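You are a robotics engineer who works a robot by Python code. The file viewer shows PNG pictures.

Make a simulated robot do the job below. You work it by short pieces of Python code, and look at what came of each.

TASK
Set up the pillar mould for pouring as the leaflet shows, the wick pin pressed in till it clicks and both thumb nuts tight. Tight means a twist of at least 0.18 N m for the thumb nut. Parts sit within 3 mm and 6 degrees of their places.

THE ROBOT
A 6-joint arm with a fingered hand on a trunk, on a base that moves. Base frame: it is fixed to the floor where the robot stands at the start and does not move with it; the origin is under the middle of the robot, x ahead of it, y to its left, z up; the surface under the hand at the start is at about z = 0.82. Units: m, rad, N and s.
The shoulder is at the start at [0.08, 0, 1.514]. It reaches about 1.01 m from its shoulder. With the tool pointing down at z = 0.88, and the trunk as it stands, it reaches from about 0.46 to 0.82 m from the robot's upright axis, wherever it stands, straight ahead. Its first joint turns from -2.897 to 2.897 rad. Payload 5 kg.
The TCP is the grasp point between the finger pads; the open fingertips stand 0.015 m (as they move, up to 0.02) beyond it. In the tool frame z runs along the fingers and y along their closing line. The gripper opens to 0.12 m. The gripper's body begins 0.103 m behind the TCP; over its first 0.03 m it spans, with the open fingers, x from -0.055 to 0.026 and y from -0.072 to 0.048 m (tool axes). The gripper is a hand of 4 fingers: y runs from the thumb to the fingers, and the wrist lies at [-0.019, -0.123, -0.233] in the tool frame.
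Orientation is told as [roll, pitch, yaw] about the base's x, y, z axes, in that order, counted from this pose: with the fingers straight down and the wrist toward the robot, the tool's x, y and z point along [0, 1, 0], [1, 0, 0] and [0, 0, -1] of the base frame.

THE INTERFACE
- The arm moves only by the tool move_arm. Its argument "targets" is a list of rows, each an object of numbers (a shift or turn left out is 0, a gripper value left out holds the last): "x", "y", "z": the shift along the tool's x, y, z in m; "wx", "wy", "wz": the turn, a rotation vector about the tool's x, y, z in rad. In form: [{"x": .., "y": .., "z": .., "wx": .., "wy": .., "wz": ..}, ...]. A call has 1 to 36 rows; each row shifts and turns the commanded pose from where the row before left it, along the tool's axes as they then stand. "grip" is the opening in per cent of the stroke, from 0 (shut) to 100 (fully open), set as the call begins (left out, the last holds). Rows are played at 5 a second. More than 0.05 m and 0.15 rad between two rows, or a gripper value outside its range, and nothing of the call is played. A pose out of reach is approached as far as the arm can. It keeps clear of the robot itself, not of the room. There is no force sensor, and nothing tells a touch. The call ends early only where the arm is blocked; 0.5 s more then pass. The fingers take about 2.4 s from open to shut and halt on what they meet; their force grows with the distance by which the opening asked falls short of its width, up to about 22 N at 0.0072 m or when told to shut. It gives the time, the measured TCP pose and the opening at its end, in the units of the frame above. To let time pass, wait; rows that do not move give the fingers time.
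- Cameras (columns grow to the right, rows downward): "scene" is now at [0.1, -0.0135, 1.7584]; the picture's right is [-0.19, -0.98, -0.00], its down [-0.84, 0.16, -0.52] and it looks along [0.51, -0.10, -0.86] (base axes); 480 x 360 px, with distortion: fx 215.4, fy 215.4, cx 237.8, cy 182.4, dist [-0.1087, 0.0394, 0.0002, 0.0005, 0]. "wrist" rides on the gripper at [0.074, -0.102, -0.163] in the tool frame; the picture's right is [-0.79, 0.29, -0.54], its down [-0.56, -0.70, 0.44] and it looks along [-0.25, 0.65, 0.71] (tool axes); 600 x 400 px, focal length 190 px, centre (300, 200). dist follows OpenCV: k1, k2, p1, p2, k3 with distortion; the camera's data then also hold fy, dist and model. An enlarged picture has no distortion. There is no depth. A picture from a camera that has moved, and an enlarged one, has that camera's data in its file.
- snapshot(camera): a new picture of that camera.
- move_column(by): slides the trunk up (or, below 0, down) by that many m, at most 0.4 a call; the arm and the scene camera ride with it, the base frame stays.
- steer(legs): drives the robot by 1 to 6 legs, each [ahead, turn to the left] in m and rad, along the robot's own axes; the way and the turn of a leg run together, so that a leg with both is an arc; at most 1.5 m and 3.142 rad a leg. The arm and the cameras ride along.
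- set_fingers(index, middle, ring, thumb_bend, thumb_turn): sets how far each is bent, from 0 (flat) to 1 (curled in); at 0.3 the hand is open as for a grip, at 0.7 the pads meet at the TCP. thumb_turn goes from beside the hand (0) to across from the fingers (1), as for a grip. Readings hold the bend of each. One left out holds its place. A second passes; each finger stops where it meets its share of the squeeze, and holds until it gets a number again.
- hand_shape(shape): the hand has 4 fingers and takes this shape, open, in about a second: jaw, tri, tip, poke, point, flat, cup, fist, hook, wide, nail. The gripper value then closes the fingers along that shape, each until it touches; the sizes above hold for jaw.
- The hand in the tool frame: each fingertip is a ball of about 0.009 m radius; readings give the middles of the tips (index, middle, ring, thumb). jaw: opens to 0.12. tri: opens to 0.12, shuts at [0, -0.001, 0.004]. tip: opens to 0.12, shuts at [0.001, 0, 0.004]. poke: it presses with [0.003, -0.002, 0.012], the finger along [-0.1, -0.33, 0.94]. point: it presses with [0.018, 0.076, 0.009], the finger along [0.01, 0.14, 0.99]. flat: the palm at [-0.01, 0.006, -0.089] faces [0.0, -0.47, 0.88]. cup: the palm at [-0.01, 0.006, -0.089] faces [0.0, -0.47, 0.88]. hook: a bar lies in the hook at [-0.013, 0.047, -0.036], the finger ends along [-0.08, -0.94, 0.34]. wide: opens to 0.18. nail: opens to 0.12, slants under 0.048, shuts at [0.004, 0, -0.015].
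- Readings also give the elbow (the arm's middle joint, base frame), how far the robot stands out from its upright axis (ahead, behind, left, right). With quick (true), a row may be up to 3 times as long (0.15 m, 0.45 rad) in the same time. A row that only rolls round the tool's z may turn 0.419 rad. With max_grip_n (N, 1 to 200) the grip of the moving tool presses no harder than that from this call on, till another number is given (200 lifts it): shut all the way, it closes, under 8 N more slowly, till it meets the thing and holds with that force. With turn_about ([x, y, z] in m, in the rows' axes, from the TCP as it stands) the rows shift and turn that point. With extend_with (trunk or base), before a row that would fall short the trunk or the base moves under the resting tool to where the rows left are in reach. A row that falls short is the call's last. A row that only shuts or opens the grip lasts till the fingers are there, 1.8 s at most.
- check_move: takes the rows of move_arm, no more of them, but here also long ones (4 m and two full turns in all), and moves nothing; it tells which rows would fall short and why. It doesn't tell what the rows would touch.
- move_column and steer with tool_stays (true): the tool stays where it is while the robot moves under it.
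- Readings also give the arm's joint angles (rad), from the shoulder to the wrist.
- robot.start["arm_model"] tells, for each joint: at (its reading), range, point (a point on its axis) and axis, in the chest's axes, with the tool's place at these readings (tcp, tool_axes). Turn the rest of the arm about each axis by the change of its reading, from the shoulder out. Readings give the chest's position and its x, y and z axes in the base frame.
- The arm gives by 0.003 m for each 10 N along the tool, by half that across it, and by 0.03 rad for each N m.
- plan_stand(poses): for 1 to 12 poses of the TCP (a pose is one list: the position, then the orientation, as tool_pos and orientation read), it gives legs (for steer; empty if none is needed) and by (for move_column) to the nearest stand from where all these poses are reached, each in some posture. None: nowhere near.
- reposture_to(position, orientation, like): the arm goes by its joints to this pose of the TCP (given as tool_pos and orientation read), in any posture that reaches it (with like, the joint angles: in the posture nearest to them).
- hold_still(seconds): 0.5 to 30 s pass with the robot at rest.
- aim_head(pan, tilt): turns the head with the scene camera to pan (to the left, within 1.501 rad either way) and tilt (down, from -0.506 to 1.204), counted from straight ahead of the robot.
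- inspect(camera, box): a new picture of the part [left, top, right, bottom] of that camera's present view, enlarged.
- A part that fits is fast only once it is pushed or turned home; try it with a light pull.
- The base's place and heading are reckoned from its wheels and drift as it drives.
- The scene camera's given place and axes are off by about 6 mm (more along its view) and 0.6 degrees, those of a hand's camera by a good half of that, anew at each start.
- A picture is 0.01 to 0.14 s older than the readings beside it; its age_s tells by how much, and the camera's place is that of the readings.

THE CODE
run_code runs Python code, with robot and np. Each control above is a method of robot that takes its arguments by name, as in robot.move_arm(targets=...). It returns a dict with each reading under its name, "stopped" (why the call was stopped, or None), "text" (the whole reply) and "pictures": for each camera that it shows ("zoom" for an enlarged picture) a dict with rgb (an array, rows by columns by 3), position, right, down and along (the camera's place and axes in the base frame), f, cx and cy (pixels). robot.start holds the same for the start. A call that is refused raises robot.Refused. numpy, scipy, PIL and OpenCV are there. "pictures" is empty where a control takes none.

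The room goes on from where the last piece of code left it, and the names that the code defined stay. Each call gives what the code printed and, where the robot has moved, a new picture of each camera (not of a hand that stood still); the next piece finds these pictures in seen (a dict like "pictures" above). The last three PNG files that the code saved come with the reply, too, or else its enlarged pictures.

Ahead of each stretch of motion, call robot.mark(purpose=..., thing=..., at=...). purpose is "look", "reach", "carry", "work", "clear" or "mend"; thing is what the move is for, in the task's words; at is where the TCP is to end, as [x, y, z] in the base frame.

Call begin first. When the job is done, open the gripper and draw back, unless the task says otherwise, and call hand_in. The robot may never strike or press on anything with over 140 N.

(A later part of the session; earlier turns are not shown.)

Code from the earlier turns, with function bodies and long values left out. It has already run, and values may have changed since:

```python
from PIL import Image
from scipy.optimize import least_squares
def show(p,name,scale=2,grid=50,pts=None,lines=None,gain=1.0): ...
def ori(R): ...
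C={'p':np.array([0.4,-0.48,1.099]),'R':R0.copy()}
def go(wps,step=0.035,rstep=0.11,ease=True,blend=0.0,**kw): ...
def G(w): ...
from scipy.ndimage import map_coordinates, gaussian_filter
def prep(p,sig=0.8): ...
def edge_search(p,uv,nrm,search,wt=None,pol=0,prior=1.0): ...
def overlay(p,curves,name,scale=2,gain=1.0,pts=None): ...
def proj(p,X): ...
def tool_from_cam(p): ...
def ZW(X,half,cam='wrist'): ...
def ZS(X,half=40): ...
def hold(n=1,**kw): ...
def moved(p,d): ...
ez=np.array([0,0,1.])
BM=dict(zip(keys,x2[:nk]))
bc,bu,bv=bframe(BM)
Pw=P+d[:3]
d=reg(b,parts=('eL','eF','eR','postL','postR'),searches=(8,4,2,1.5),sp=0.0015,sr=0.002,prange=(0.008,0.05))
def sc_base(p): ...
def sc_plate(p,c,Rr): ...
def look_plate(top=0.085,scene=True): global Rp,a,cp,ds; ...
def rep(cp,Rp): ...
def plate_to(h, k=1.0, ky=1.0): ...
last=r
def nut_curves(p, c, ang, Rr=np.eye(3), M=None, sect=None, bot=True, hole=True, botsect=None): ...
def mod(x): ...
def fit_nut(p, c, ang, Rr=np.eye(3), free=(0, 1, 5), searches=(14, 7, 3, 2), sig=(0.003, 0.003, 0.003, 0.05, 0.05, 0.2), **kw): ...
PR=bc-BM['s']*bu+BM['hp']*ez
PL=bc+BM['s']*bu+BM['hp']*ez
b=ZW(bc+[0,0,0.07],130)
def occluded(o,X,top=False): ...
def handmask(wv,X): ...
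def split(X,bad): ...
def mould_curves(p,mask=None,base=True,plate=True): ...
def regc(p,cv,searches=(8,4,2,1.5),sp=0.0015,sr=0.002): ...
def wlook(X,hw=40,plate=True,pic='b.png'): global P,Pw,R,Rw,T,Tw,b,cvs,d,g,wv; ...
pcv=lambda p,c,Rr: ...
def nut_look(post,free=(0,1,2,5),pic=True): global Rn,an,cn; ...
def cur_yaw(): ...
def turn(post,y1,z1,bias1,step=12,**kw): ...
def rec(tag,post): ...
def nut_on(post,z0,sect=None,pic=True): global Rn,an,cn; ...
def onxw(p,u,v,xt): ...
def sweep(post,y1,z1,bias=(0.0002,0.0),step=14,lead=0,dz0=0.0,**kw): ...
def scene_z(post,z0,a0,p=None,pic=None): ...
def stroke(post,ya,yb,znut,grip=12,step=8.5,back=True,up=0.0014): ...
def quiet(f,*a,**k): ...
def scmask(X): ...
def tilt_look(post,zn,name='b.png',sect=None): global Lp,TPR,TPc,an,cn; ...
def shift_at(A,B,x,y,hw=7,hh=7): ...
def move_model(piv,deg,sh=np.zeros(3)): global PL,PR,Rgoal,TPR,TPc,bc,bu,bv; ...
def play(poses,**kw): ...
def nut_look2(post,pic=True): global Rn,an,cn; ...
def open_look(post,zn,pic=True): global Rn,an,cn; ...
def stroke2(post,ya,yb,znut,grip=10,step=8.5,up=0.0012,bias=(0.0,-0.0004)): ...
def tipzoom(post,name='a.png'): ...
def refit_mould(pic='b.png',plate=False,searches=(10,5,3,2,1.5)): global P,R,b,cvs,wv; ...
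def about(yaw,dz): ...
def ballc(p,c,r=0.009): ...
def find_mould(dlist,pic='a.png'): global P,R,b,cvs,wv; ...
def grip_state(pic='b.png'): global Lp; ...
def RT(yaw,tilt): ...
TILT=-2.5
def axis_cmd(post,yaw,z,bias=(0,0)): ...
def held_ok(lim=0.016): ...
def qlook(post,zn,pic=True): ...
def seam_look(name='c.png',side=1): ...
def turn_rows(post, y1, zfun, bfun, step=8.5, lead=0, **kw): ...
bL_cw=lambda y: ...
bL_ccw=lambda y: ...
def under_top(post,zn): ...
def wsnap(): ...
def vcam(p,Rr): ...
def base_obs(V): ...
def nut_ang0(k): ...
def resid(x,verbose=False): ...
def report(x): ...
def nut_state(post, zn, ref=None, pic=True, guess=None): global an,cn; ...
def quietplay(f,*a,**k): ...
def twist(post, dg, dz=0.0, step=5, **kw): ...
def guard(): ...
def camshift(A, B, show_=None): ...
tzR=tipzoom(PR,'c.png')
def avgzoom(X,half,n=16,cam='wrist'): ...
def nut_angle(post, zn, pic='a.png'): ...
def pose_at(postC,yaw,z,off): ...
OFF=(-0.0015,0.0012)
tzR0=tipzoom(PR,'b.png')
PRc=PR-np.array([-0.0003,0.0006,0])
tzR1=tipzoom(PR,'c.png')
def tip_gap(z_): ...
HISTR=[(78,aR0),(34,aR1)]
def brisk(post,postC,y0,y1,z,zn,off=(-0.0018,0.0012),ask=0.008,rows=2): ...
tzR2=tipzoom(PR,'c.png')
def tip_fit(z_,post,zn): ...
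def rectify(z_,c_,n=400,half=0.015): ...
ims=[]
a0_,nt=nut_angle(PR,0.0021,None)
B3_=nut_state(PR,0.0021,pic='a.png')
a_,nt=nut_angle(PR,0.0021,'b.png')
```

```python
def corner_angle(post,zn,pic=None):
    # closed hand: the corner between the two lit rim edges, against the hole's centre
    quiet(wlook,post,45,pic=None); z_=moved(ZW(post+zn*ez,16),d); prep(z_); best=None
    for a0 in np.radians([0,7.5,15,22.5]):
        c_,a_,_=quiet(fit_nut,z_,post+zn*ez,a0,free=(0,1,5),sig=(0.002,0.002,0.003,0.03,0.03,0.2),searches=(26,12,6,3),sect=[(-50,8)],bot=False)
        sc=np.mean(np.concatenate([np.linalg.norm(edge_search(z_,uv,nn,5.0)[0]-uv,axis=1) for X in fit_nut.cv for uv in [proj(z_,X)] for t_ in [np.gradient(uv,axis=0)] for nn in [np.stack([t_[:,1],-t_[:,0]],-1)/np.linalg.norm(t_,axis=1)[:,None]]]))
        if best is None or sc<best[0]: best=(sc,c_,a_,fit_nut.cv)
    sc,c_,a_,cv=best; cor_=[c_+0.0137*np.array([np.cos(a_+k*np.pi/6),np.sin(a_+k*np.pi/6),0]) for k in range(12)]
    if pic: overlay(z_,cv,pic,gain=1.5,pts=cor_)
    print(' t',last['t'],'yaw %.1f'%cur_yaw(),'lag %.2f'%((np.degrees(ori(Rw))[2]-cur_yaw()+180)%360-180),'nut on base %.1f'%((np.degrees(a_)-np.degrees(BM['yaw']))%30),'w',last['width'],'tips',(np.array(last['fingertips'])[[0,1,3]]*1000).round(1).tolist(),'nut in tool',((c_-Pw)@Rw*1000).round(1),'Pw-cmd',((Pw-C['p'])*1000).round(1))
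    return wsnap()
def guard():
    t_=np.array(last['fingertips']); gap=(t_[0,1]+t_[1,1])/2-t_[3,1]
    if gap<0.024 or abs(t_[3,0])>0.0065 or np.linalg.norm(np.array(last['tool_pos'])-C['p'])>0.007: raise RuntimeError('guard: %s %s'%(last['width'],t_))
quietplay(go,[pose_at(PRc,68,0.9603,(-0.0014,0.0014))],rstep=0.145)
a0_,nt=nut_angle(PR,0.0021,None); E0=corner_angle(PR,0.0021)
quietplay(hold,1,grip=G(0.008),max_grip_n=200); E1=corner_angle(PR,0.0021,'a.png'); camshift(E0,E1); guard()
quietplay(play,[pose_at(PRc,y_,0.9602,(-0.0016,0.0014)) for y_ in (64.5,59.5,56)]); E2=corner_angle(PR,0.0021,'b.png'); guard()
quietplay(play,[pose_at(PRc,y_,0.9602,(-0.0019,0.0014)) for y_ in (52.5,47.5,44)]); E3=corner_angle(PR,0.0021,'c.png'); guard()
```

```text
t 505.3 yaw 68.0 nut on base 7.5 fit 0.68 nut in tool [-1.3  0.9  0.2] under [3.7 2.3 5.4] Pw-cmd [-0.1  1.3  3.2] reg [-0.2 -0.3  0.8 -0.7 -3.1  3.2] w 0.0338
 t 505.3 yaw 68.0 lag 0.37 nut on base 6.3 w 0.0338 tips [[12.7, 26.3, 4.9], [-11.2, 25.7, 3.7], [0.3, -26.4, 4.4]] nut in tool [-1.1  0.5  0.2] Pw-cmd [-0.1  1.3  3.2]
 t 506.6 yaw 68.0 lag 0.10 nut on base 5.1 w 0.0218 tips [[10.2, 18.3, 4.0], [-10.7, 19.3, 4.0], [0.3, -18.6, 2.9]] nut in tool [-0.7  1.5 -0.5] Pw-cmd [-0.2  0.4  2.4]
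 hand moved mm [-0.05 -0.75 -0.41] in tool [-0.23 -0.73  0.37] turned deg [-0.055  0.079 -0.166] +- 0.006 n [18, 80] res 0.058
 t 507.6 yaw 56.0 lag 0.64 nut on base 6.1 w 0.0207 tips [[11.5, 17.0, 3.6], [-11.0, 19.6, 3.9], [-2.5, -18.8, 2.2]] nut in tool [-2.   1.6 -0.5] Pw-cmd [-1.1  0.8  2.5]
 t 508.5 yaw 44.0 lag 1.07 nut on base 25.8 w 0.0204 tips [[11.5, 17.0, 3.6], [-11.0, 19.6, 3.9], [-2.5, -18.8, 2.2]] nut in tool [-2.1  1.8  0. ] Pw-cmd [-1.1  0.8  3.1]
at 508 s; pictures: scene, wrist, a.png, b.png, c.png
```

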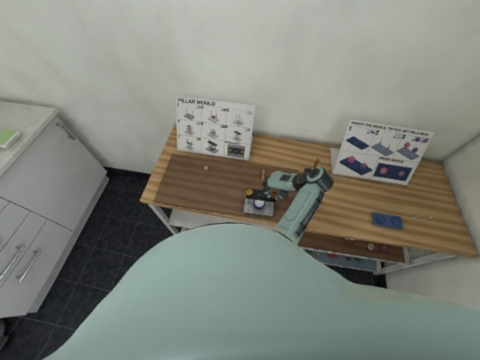

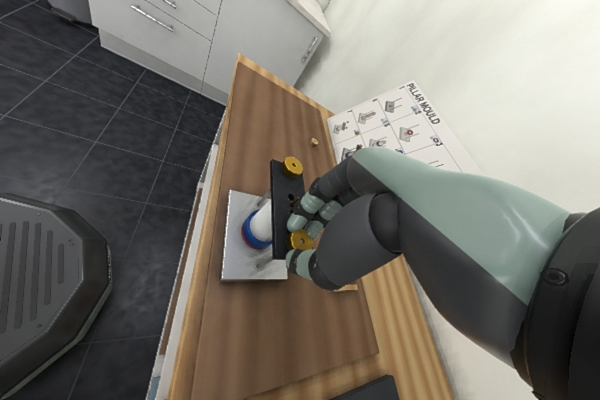

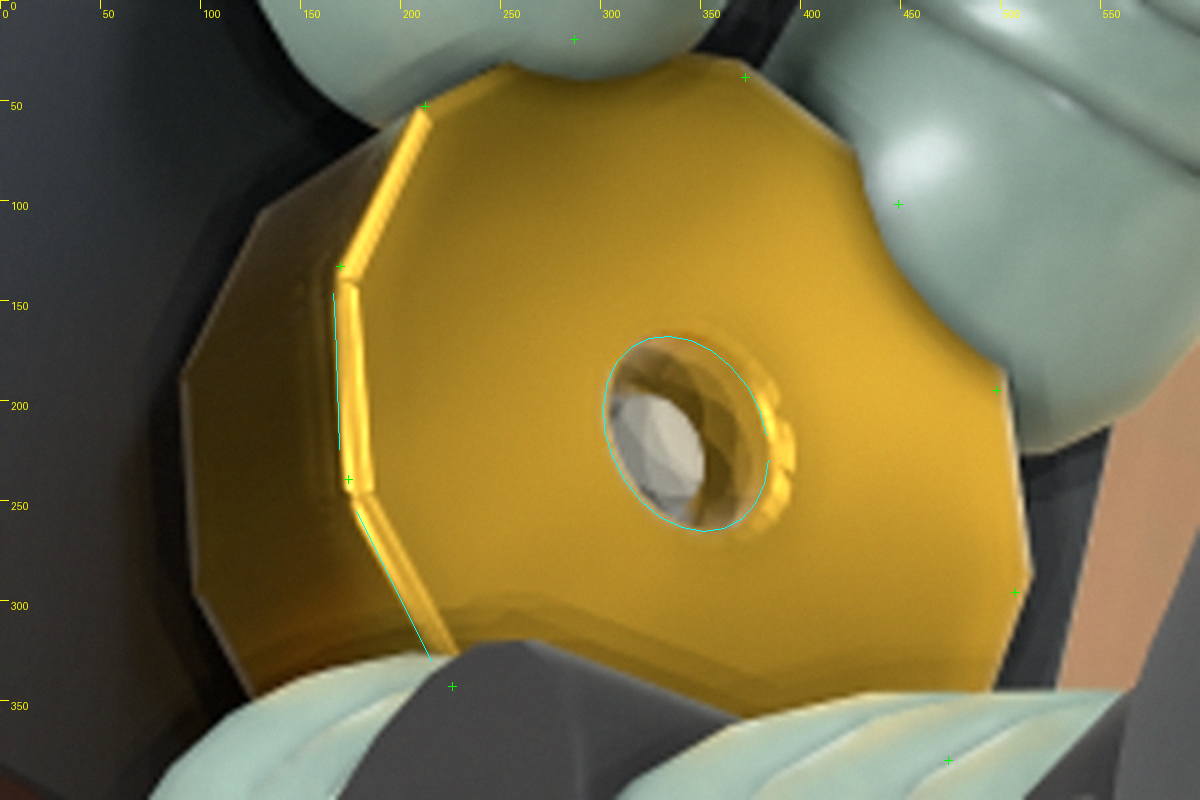

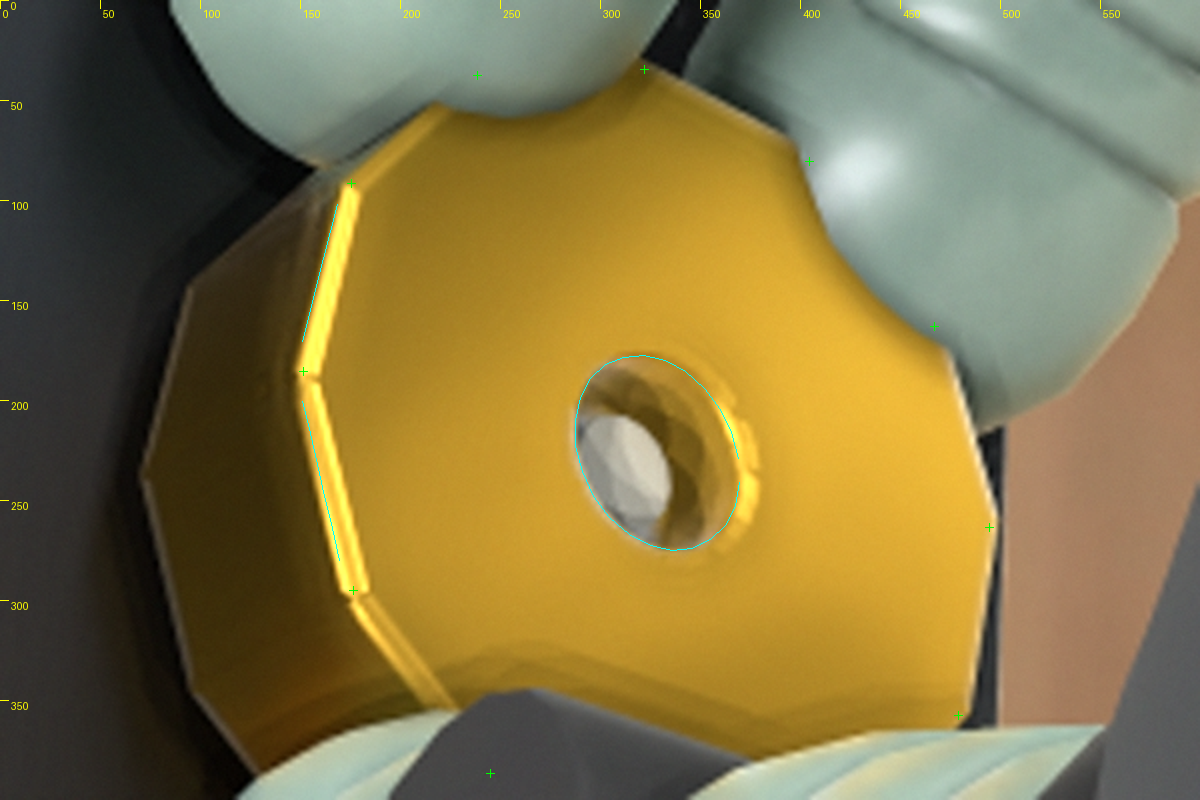

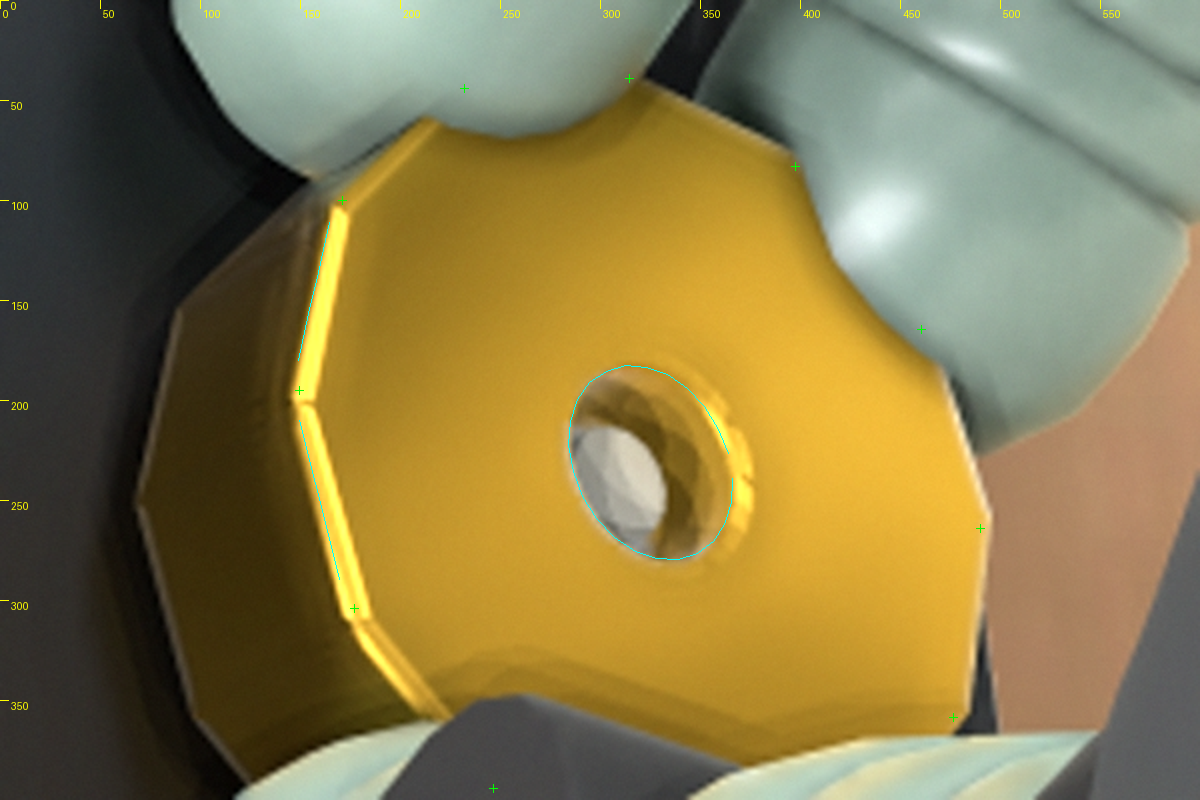

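```python
quietplay(hold,1,grip=G(0.033))
E4=corner_angle(PR,0.0021); xs_=camshift(E3,E4); print('twist by wrist spring-back: %.2f N m'%(-xs_[5]/0.03))
a_,nt=nut_angle(PR,0.0021,'a.png'); print('advance',(a0_-a_)%30); print(tip_fit(moved(ZW(PR+0.002*ez,12),d),PR,0.0018)[:2])
```

```text
t 510.0 yaw 44.0 lag 0.42 nut on base 24.7 w 0.0333 tips [[10.7, 26.6, 5.3], [-12.5, 24.6, 6.0], [-1.1, -27.3, 3.0]] nut in tool [-2.   0.6  0.5] Pw-cmd [-0.3  1.3  3.6]
 hand moved mm [ 0.82 -0.31 -0.68] in tool [-0.79  0.34  0.7 ] turned deg [ 0.029 -0.069 -0.67 ] +- 0.015 n [25, 64] res 0.109
twist by wrist spring-back: 0.39 N m
 t 510.0 yaw 44.0 nut on base 27.5 fit 0.80 nut in tool [-2.   0.9  0.5] under [3.6 4.3 3.8] Pw-cmd [-0.3  1.3  3.6] reg [-1.4 -1.2  0.3 -3.5 -4.9  3.6] w 0.0333
advance 9.987716044277121
(np.float64(2.657733821123143), np.float64(27.05621776703387))
at 510 s; pictures: scene, wrist, a.png
```

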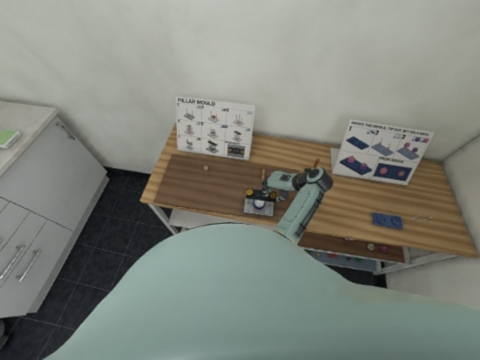

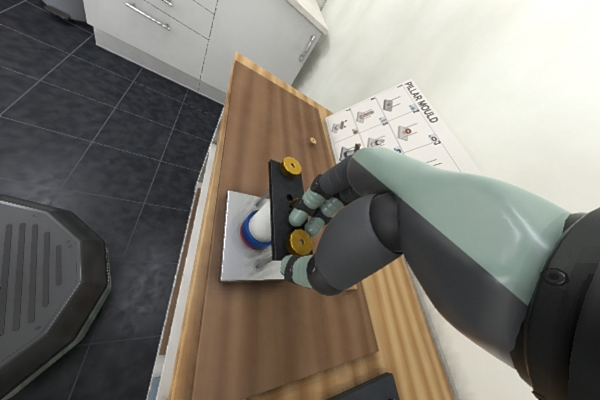

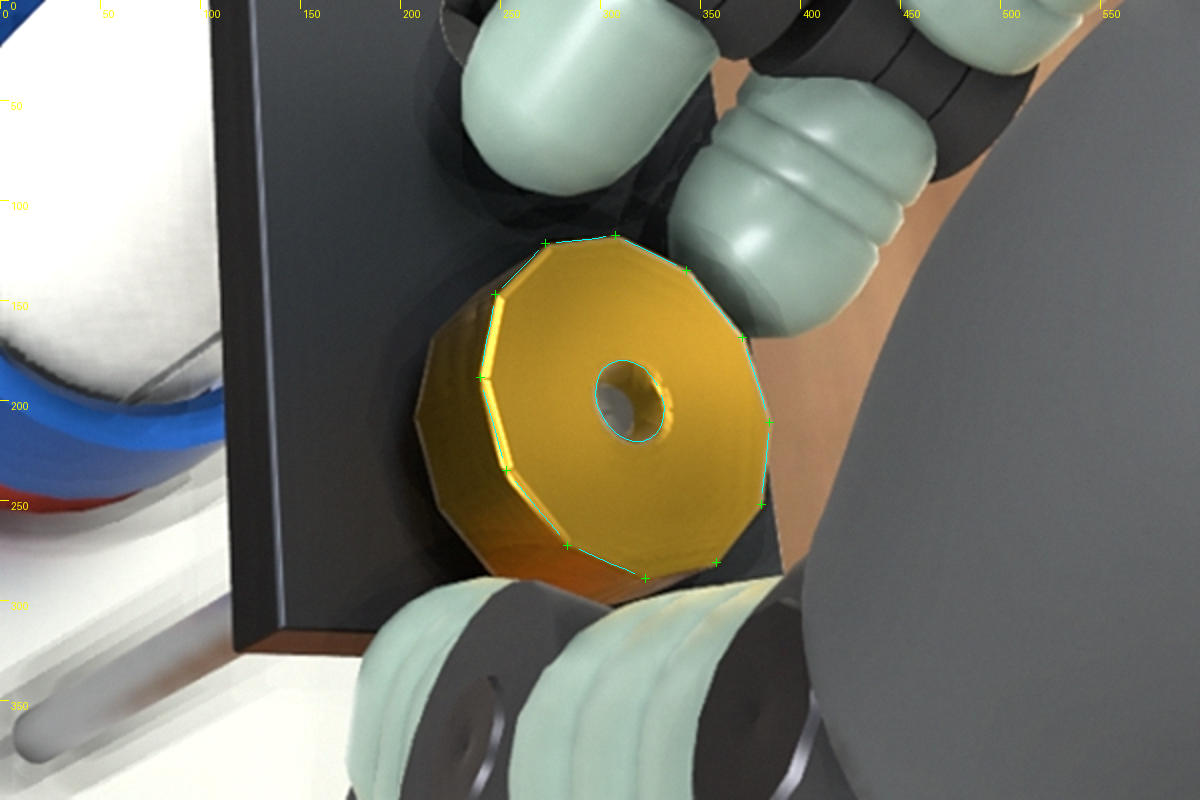

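```python
PLc=PL-np.array([-0.0007,0.0009,0]); OFFL=(-0.0012,0.0013)
tgt=pose_at(PLc,28.2,0.9634,OFFL)
robot.mark(purpose='reach',thing='left thumb nut',at=[float(v) for v in tgt[0]])
p_=C['p'].copy()
go([(np.r_[p_[:2],0.990],RT(42,TILT)),(np.r_[tgt[0][:2],0.990],RT(30,TILT)),(tgt[0]+0.010*ez,tgt[1]),tgt],step=0.016,rstep=0.09,blend=0.006,grip=G(0.036))
aL0,nt=nut_angle(PL,0.0033,'a.png'); print('in hand',(aL0+np.degrees(BM['yaw'])-np.degrees(ori(Rw))[2])%30-15)
F0=corner_angle(PL,0.0033); print(tip_fit(tipzoom(PL,'b.png'),PL,0.0033)[:2]); overlay(b,cvs,'c.png',gain=1.4)
```

```text
t 512.8 stopped None 
 pos [ 0.5265 -0.1447  0.9652] cmd [ 0.5272 -0.1471  0.9634] ori [-0.4  -2.23 28.42] cmd [-0.  -2.6 28.2] 
 w 0.036 bend [0.58, 0.58, 0.95, 0.57, 1.0] q [0.583, 0.07, 0.0, 1.751, 0.593, -1.468, -1.035] chest [-0.0003, -0.0002, 1.5491] 
 tips [[0.0112, 0.0265, 0.0046], [-0.012, 0.0273, 0.0053], [-0.0325, -0.0084, -0.0662], [-0.0001, -0.0291, 0.0019]]
 t 512.8 yaw 28.2 nut on base 23.6 fit 0.73 nut in tool [-0.4  1.5 -0. ] under [3.7 4.2 3.1] Pw-cmd [-0.8  0.8  1. ] reg [-1.4 -1.  -0.3 -5.9 -0.5  3.9] w 0.036
in hand -8.623420531724705
 t 512.8 yaw 28.2 lag 0.37 nut on base 23.5 w 0.036 tips [[11.2, 26.5, 4.6], [-12.0, 27.3, 5.3], [-0.1, -29.1, 1.9]] nut in tool [-0.4  1.5 -0.1] Pw-cmd [-0.8  0.9  1. ]
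(np.float64(3.243254412229277), np.float64(20.668111878955415))
at 513 s; pictures: scene, wrist, a.png, b.png, c.png
```

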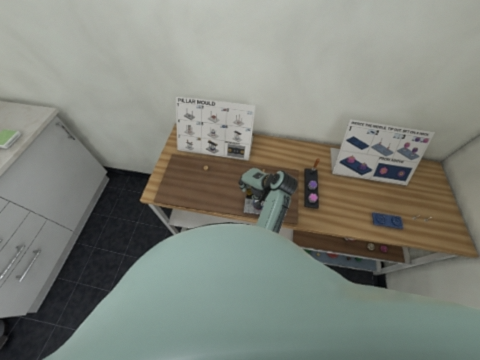

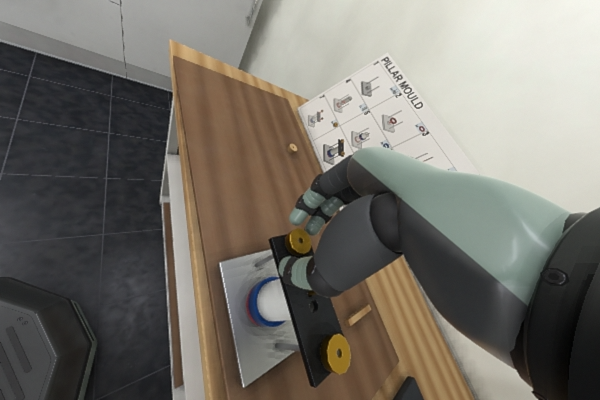

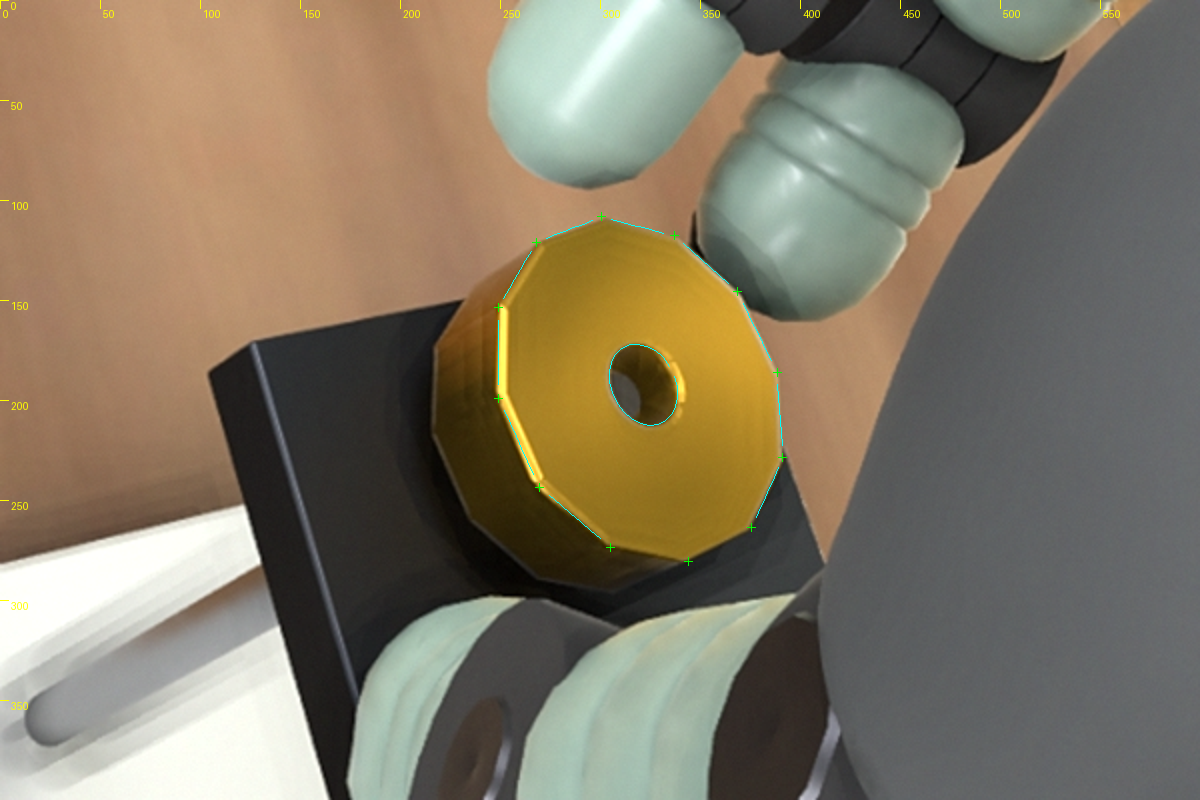

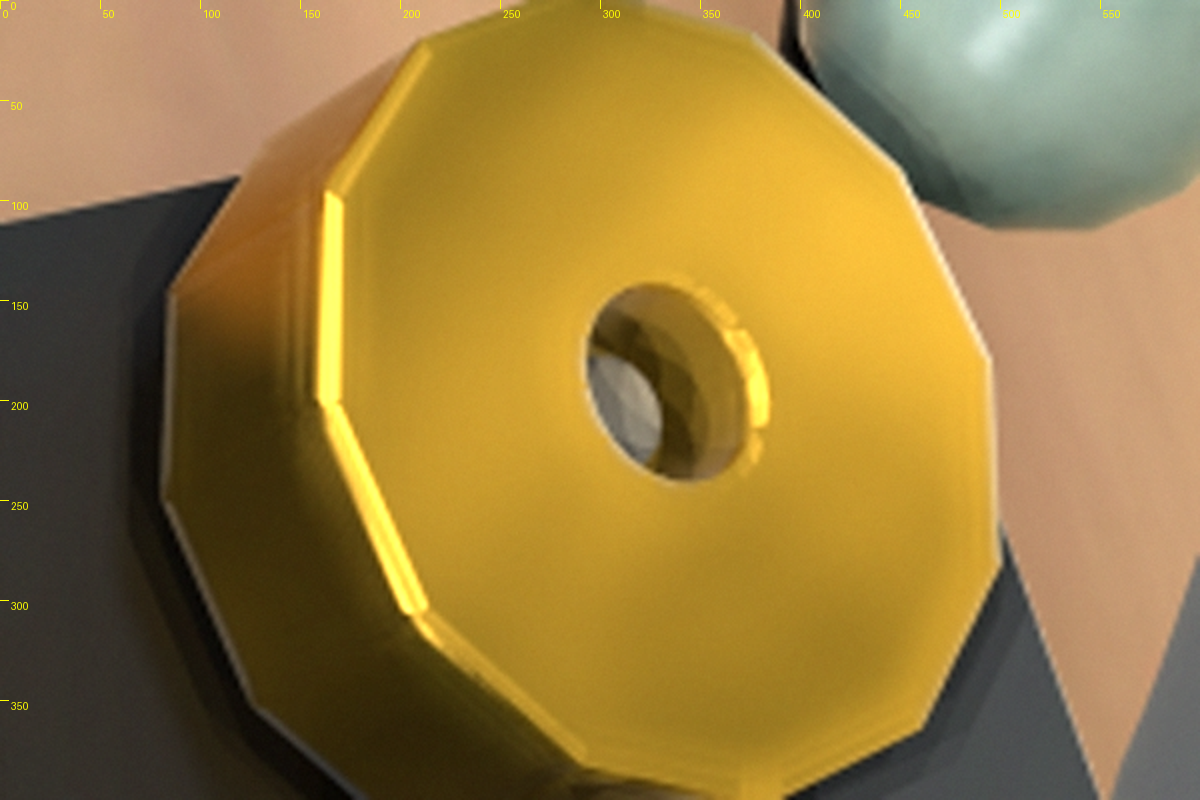

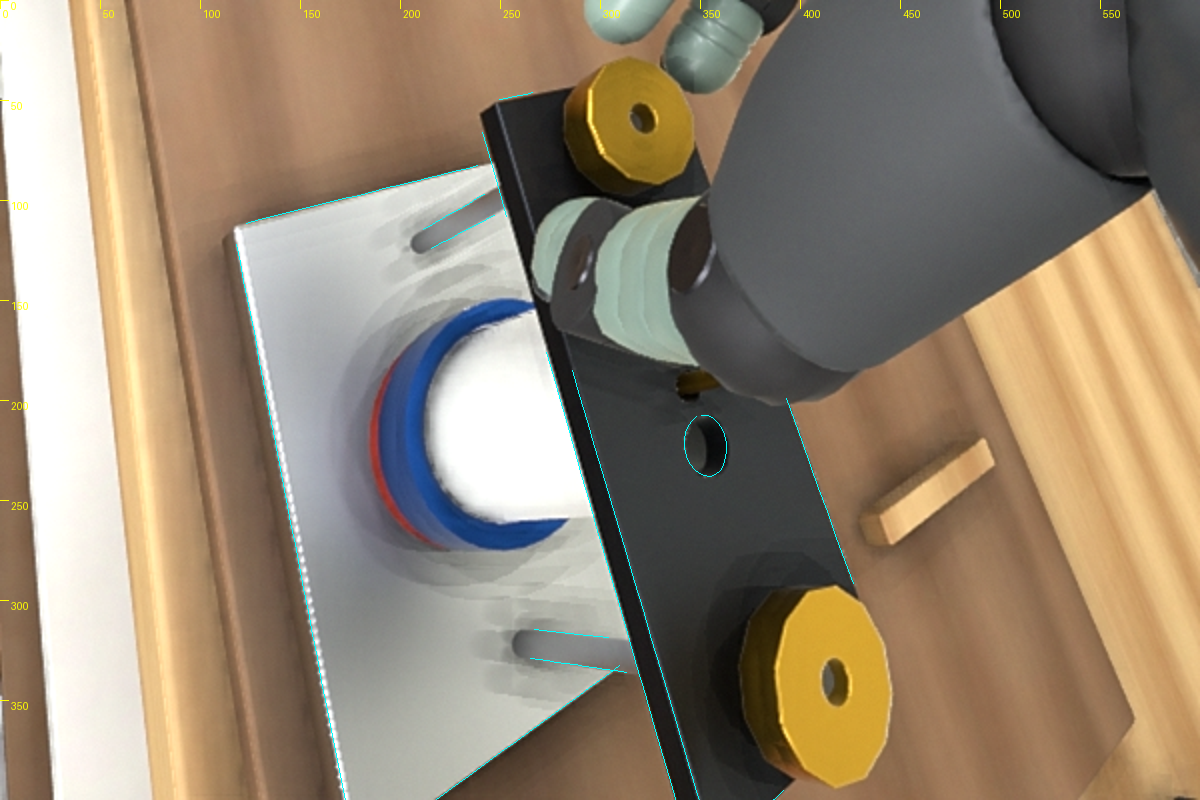

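```python
robot.mark(purpose='work',thing='left thumb nut (tighten)',at=[float(v) for v in C['p']])
OFFL=(-0.0019,0.0013)
quietplay(play,[pose_at(PLc,23.5,0.9636,OFFL)])
F0=corner_angle(PL,0.0033)
quietplay(hold,1,grip=G(0.008),max_grip_n=200); F1=corner_angle(PL,0.0033,'a.png'); camshift(F0,F1); guard()
t_=np.array(last['fingertips']); gap=(t_[0,1]+t_[1,1])/2-t_[3,1]; print('gap',gap)
if gap>0.034:
    quietplay(play,[pose_at(PLc,y_,0.9635,OFFL) for y_ in (20,14,8,4.5)]); F2=corner_angle(PL,0.0033,'b.png'); guard()
```

```text
t 513.4 yaw 23.5 lag 0.21 nut on base 20.3 w 0.036 tips [[11.2, 26.5, 4.6], [-12.0, 27.3, 5.3], [-0.1, -29.1, 1.9]] nut in tool [-1.7  2.   0.9] Pw-cmd [-1.7  1.   1.7]
 t 514.7 yaw 23.5 lag 0.36 nut on base 20.2 w 0.0208 tips [[12.4, 17.0, 4.9], [-11.6, 20.1, 3.8], [-0.2, -19.8, 2.6]] nut in tool [-1.4  1.2  0.3] Pw-cmd [-0.8  1.1  1.2]
 hand moved mm [ 0.49  0.31 -0.42] in tool [0.09 0.55 0.44] turned deg [ 0.036 -0.07   0.12 ] +- 0.009 n [65, 7] res 0.081
gap 0.03835
 t 515.9 yaw 4.5 lag 0.44 nut on base 9.0 w 0.0198 tips [[11.9, 15.4, 4.0], [-10.6, 19.4, 5.2], [-1.2, -18.8, 3.0]] nut in tool [-1.6  0.8  0.5] Pw-cmd [-0.4  0.9  1.4]
at 516 s; pictures: scene, wrist, a.png, b.png
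```

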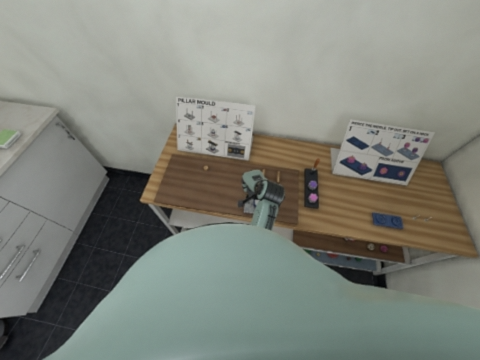

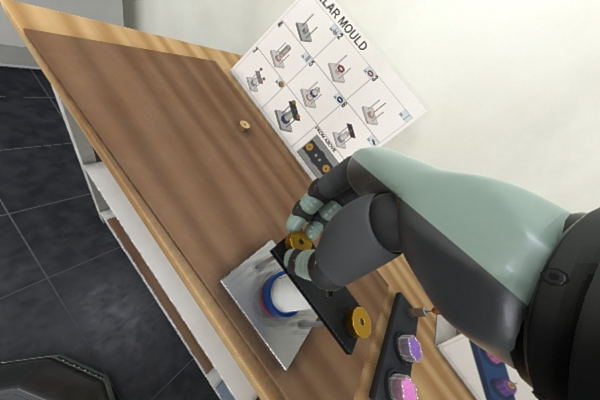

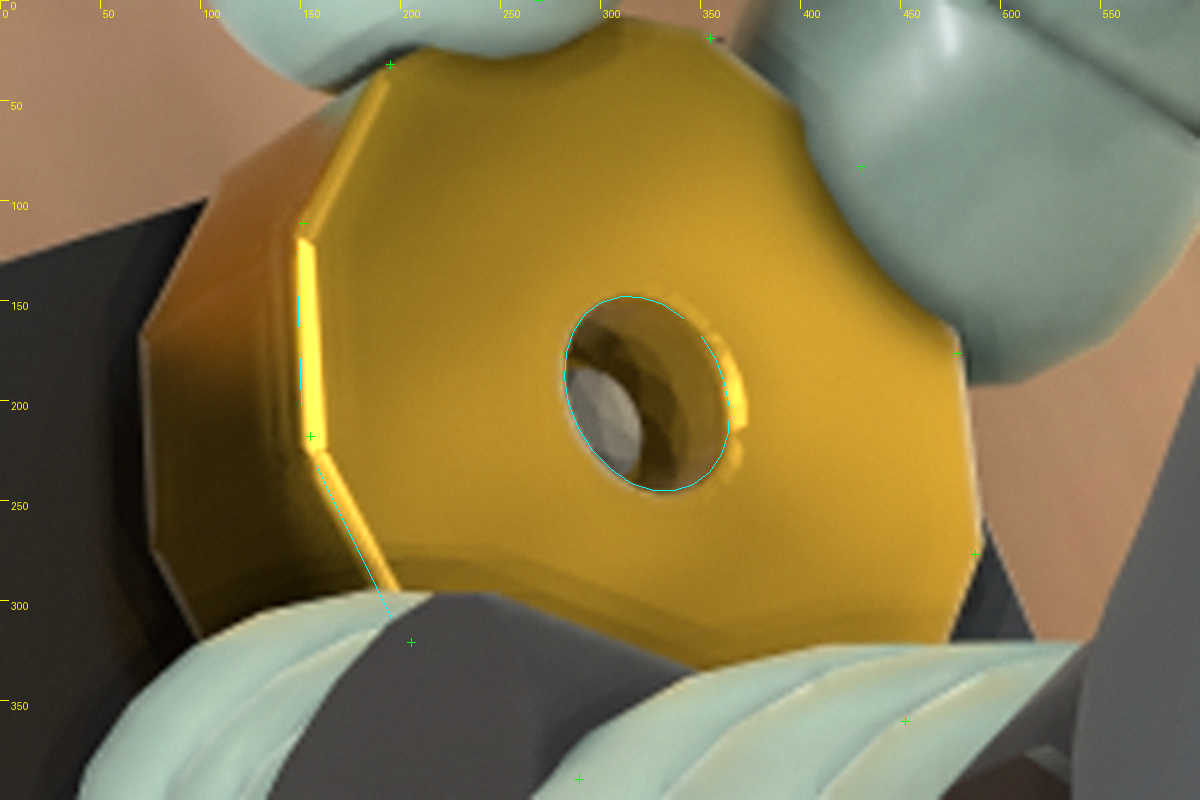

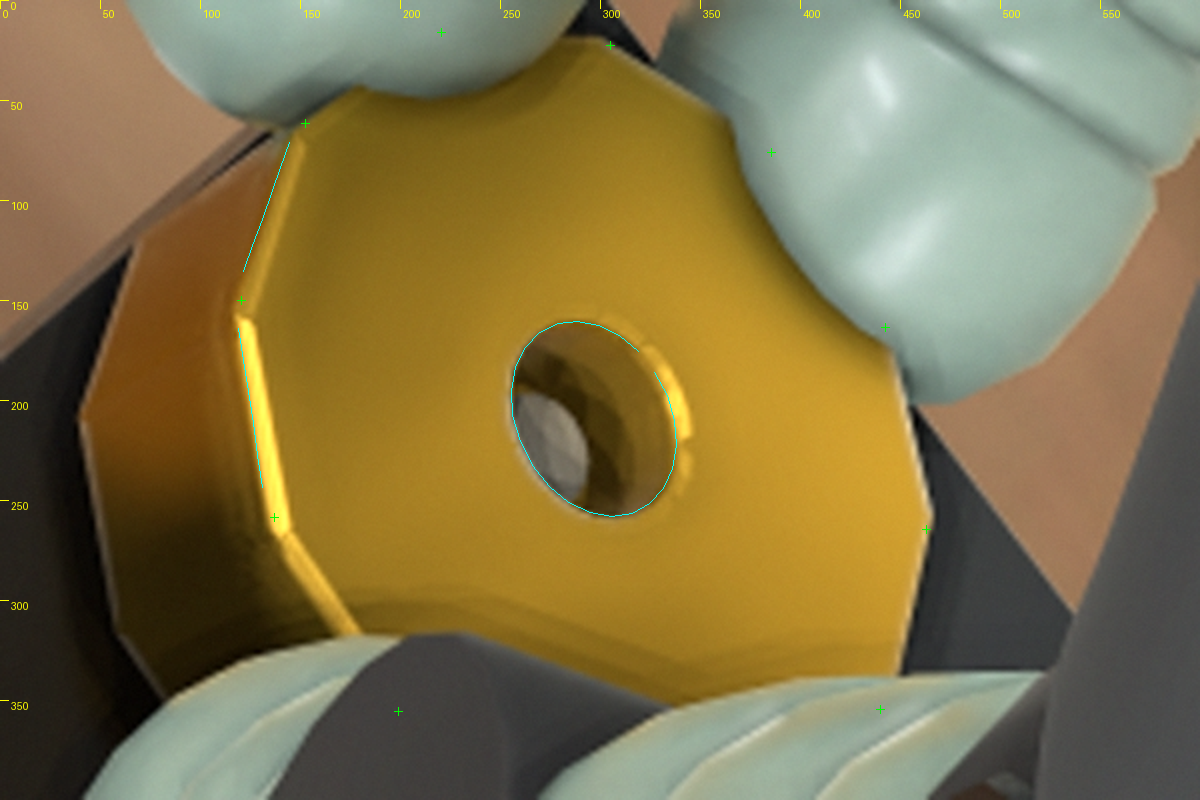

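```python
quietplay(play,[pose_at(PLc,y_,0.9633,OFFL) for y_ in (1,-6,-13,-17.5)]); F3=corner_angle(PL,0.0033,'a.png'); guard(); print(np.degrees(last['orientation']).round(2), np.degrees(ori(tool_from_cam(F3)[1])).round(2))
```

```text
t 517.0 yaw -17.5 lag 0.64 nut on base 17.5 w 0.0191 tips [[12.1, 16.3, 5.2], [-10.8, 19.0, 4.0], [-1.2, -18.8, 3.0]] nut in tool [-1.4  0.9  0.6] Pw-cmd [-0.4  0.5  1.8]
[  0.    -2.81 -17.13] [  0.05  -2.86 -17.12]
at 517 s; pictures: scene, wrist, a.png
```

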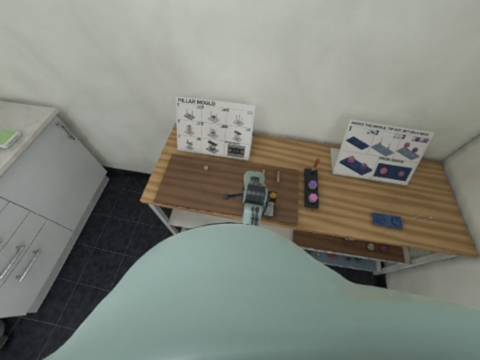

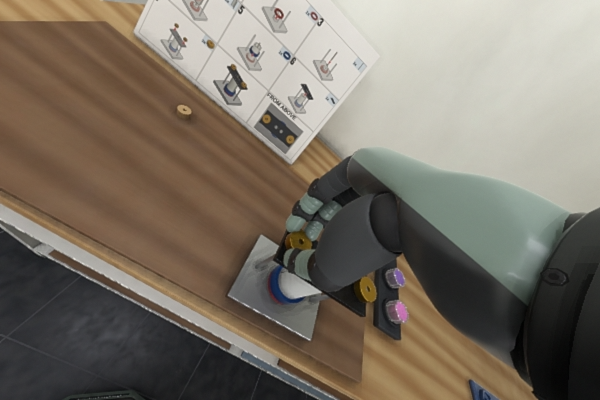

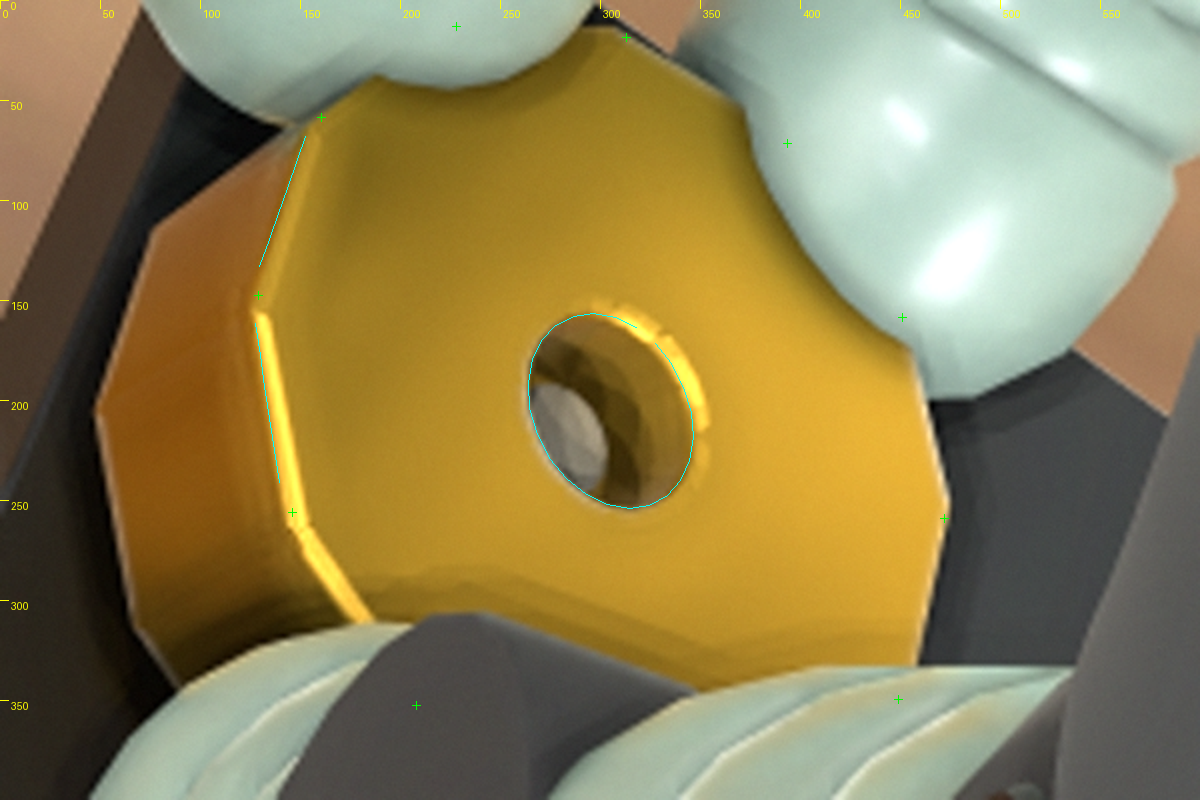

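```python
def arc(postC_fun,y1,z1,off,step=8.4):
    y0=cur_yaw(); z0=C['p'][2]; n=int(np.ceil(abs(y1-y0)/step+1.0)); w_=np.ones(n); w_[0]=w_[-1]=0.5; u_=np.cumsum(w_)/w_.sum()
    return quietplay(play,[pose_at(postC_fun(y0+(y1-y0)*s_),y0+(y1-y0)*s_,z0+(z1-z0)*s_,off) for s_ in u_])
PLf=lambda y:PL-np.array([np.interp(y,[-114,-17,28],[-0.0018,-0.0007,-0.0007]),np.interp(y,[-114,-17,28],[0.0014,0.0009,0.0009]),0])
def lagline(A_): print('   lag by reading %.2f, by camera place %.2f'%((np.degrees(last['orientation'][2])-cur_yaw()+180)%360-180,(np.degrees(ori(tool_from_cam(A_)[1]))[2]-cur_yaw()+180)%360-180))
arc(PLf,-62,0.9622,(-0.0016,0.0013)); F4=corner_angle(PL,0.0033,'a.png'); lagline(F4); guard(); overlay(b,cvs,'b.png',gain=1.4)
```

```text
t 518.9 yaw -62.0 lag 0.06 nut on base 2.0 w 0.02 tips [[12.1, 16.3, 5.2], [-10.8, 19.0, 4.0], [-0.1, -18.8, 2.0]] nut in tool [-0.5 -0.1 -1.2] Pw-cmd [-1.2  0.6  1.1]
   lag by reading 0.06, by camera place -0.04
at 519 s; pictures: scene, wrist, a.png, b.png
```

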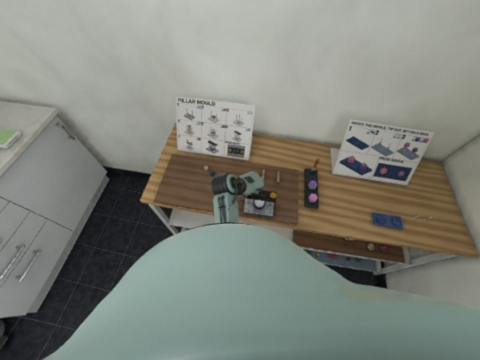

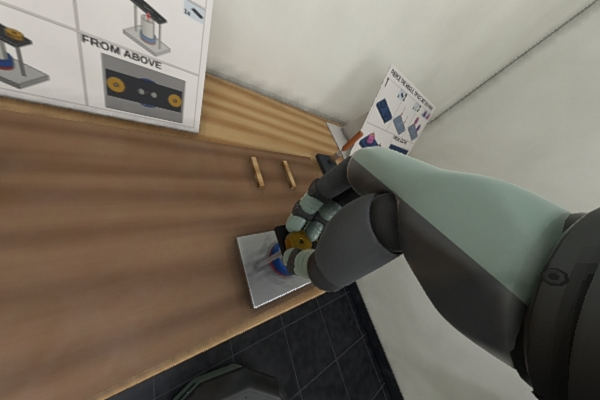

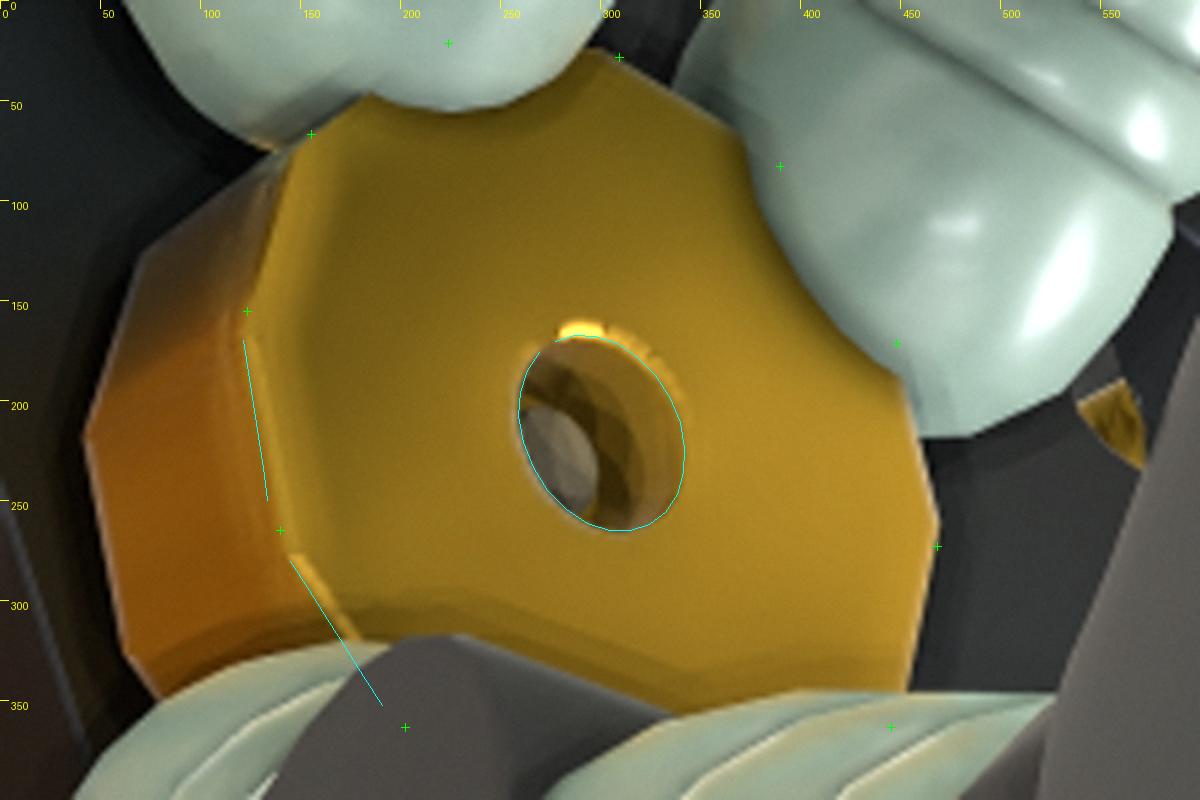

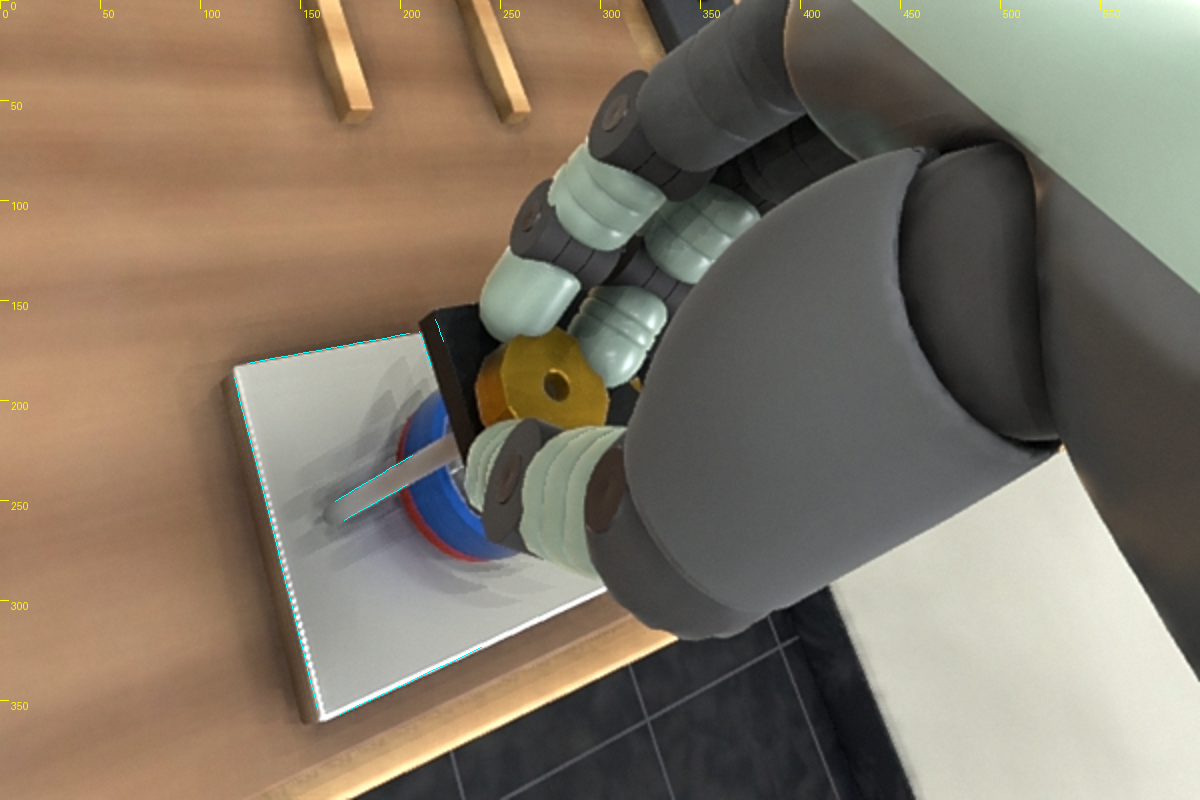

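```python
arc(PLf,-113,0.9618,(-0.0016,0.0016)); F5=corner_angle(PL,0.0033,'a.png'); lagline(F5); guard()
quietplay(hold,1,grip=G(0.034))
F6=wsnap(); lagline(F6); xs_=camshift(F5,F6); print('twist by wrist spring-back: %.2f N m'%(-xs_[5]/0.03))
aL1,nt=nut_angle(PL,0.0033,'b.png'); tzL1=tipzoom(PL,'c.png'); print(tip_fit(tzL1,PL,0.0033)[:2])
```

```text
t 520.9 yaw -113.0 lag 0.19 nut on base 17.4 w 0.0194 tips [[11.5, 15.3, 3.1], [-11.7, 18.5, 3.9], [-0.5, -19.3, 1.4]] nut in tool [-1.6  0.9  0.4] Pw-cmd [-2.4  1.2  3.1]
   lag by reading 0.07, by camera place 0.08
   lag by reading -0.04, by camera place -0.05
 hand moved mm [-0.82 -1.45 -1.52] in tool [-0.19  1.58  1.59] turned deg [ 0.059  0.091 -0.114] +- 0.013 n [52, 57] res 0.123
twist by wrist spring-back: 0.07 N m
 t 522.4 yaw -113.0 nut on base 19.1 fit 0.56 nut in tool [-1.5 -0.  -1. ] under [5.  4.  6.4] Pw-cmd [-3.1  0.3  1.7] reg [-5.2  0.6 -0.7 -0.5 -3.2  3.6] w 0.0342
(np.float64(3.1373643895894867), np.float64(18.49513053291207))
at 522 s; pictures: scene, wrist, a.png, b.png, c.png
```

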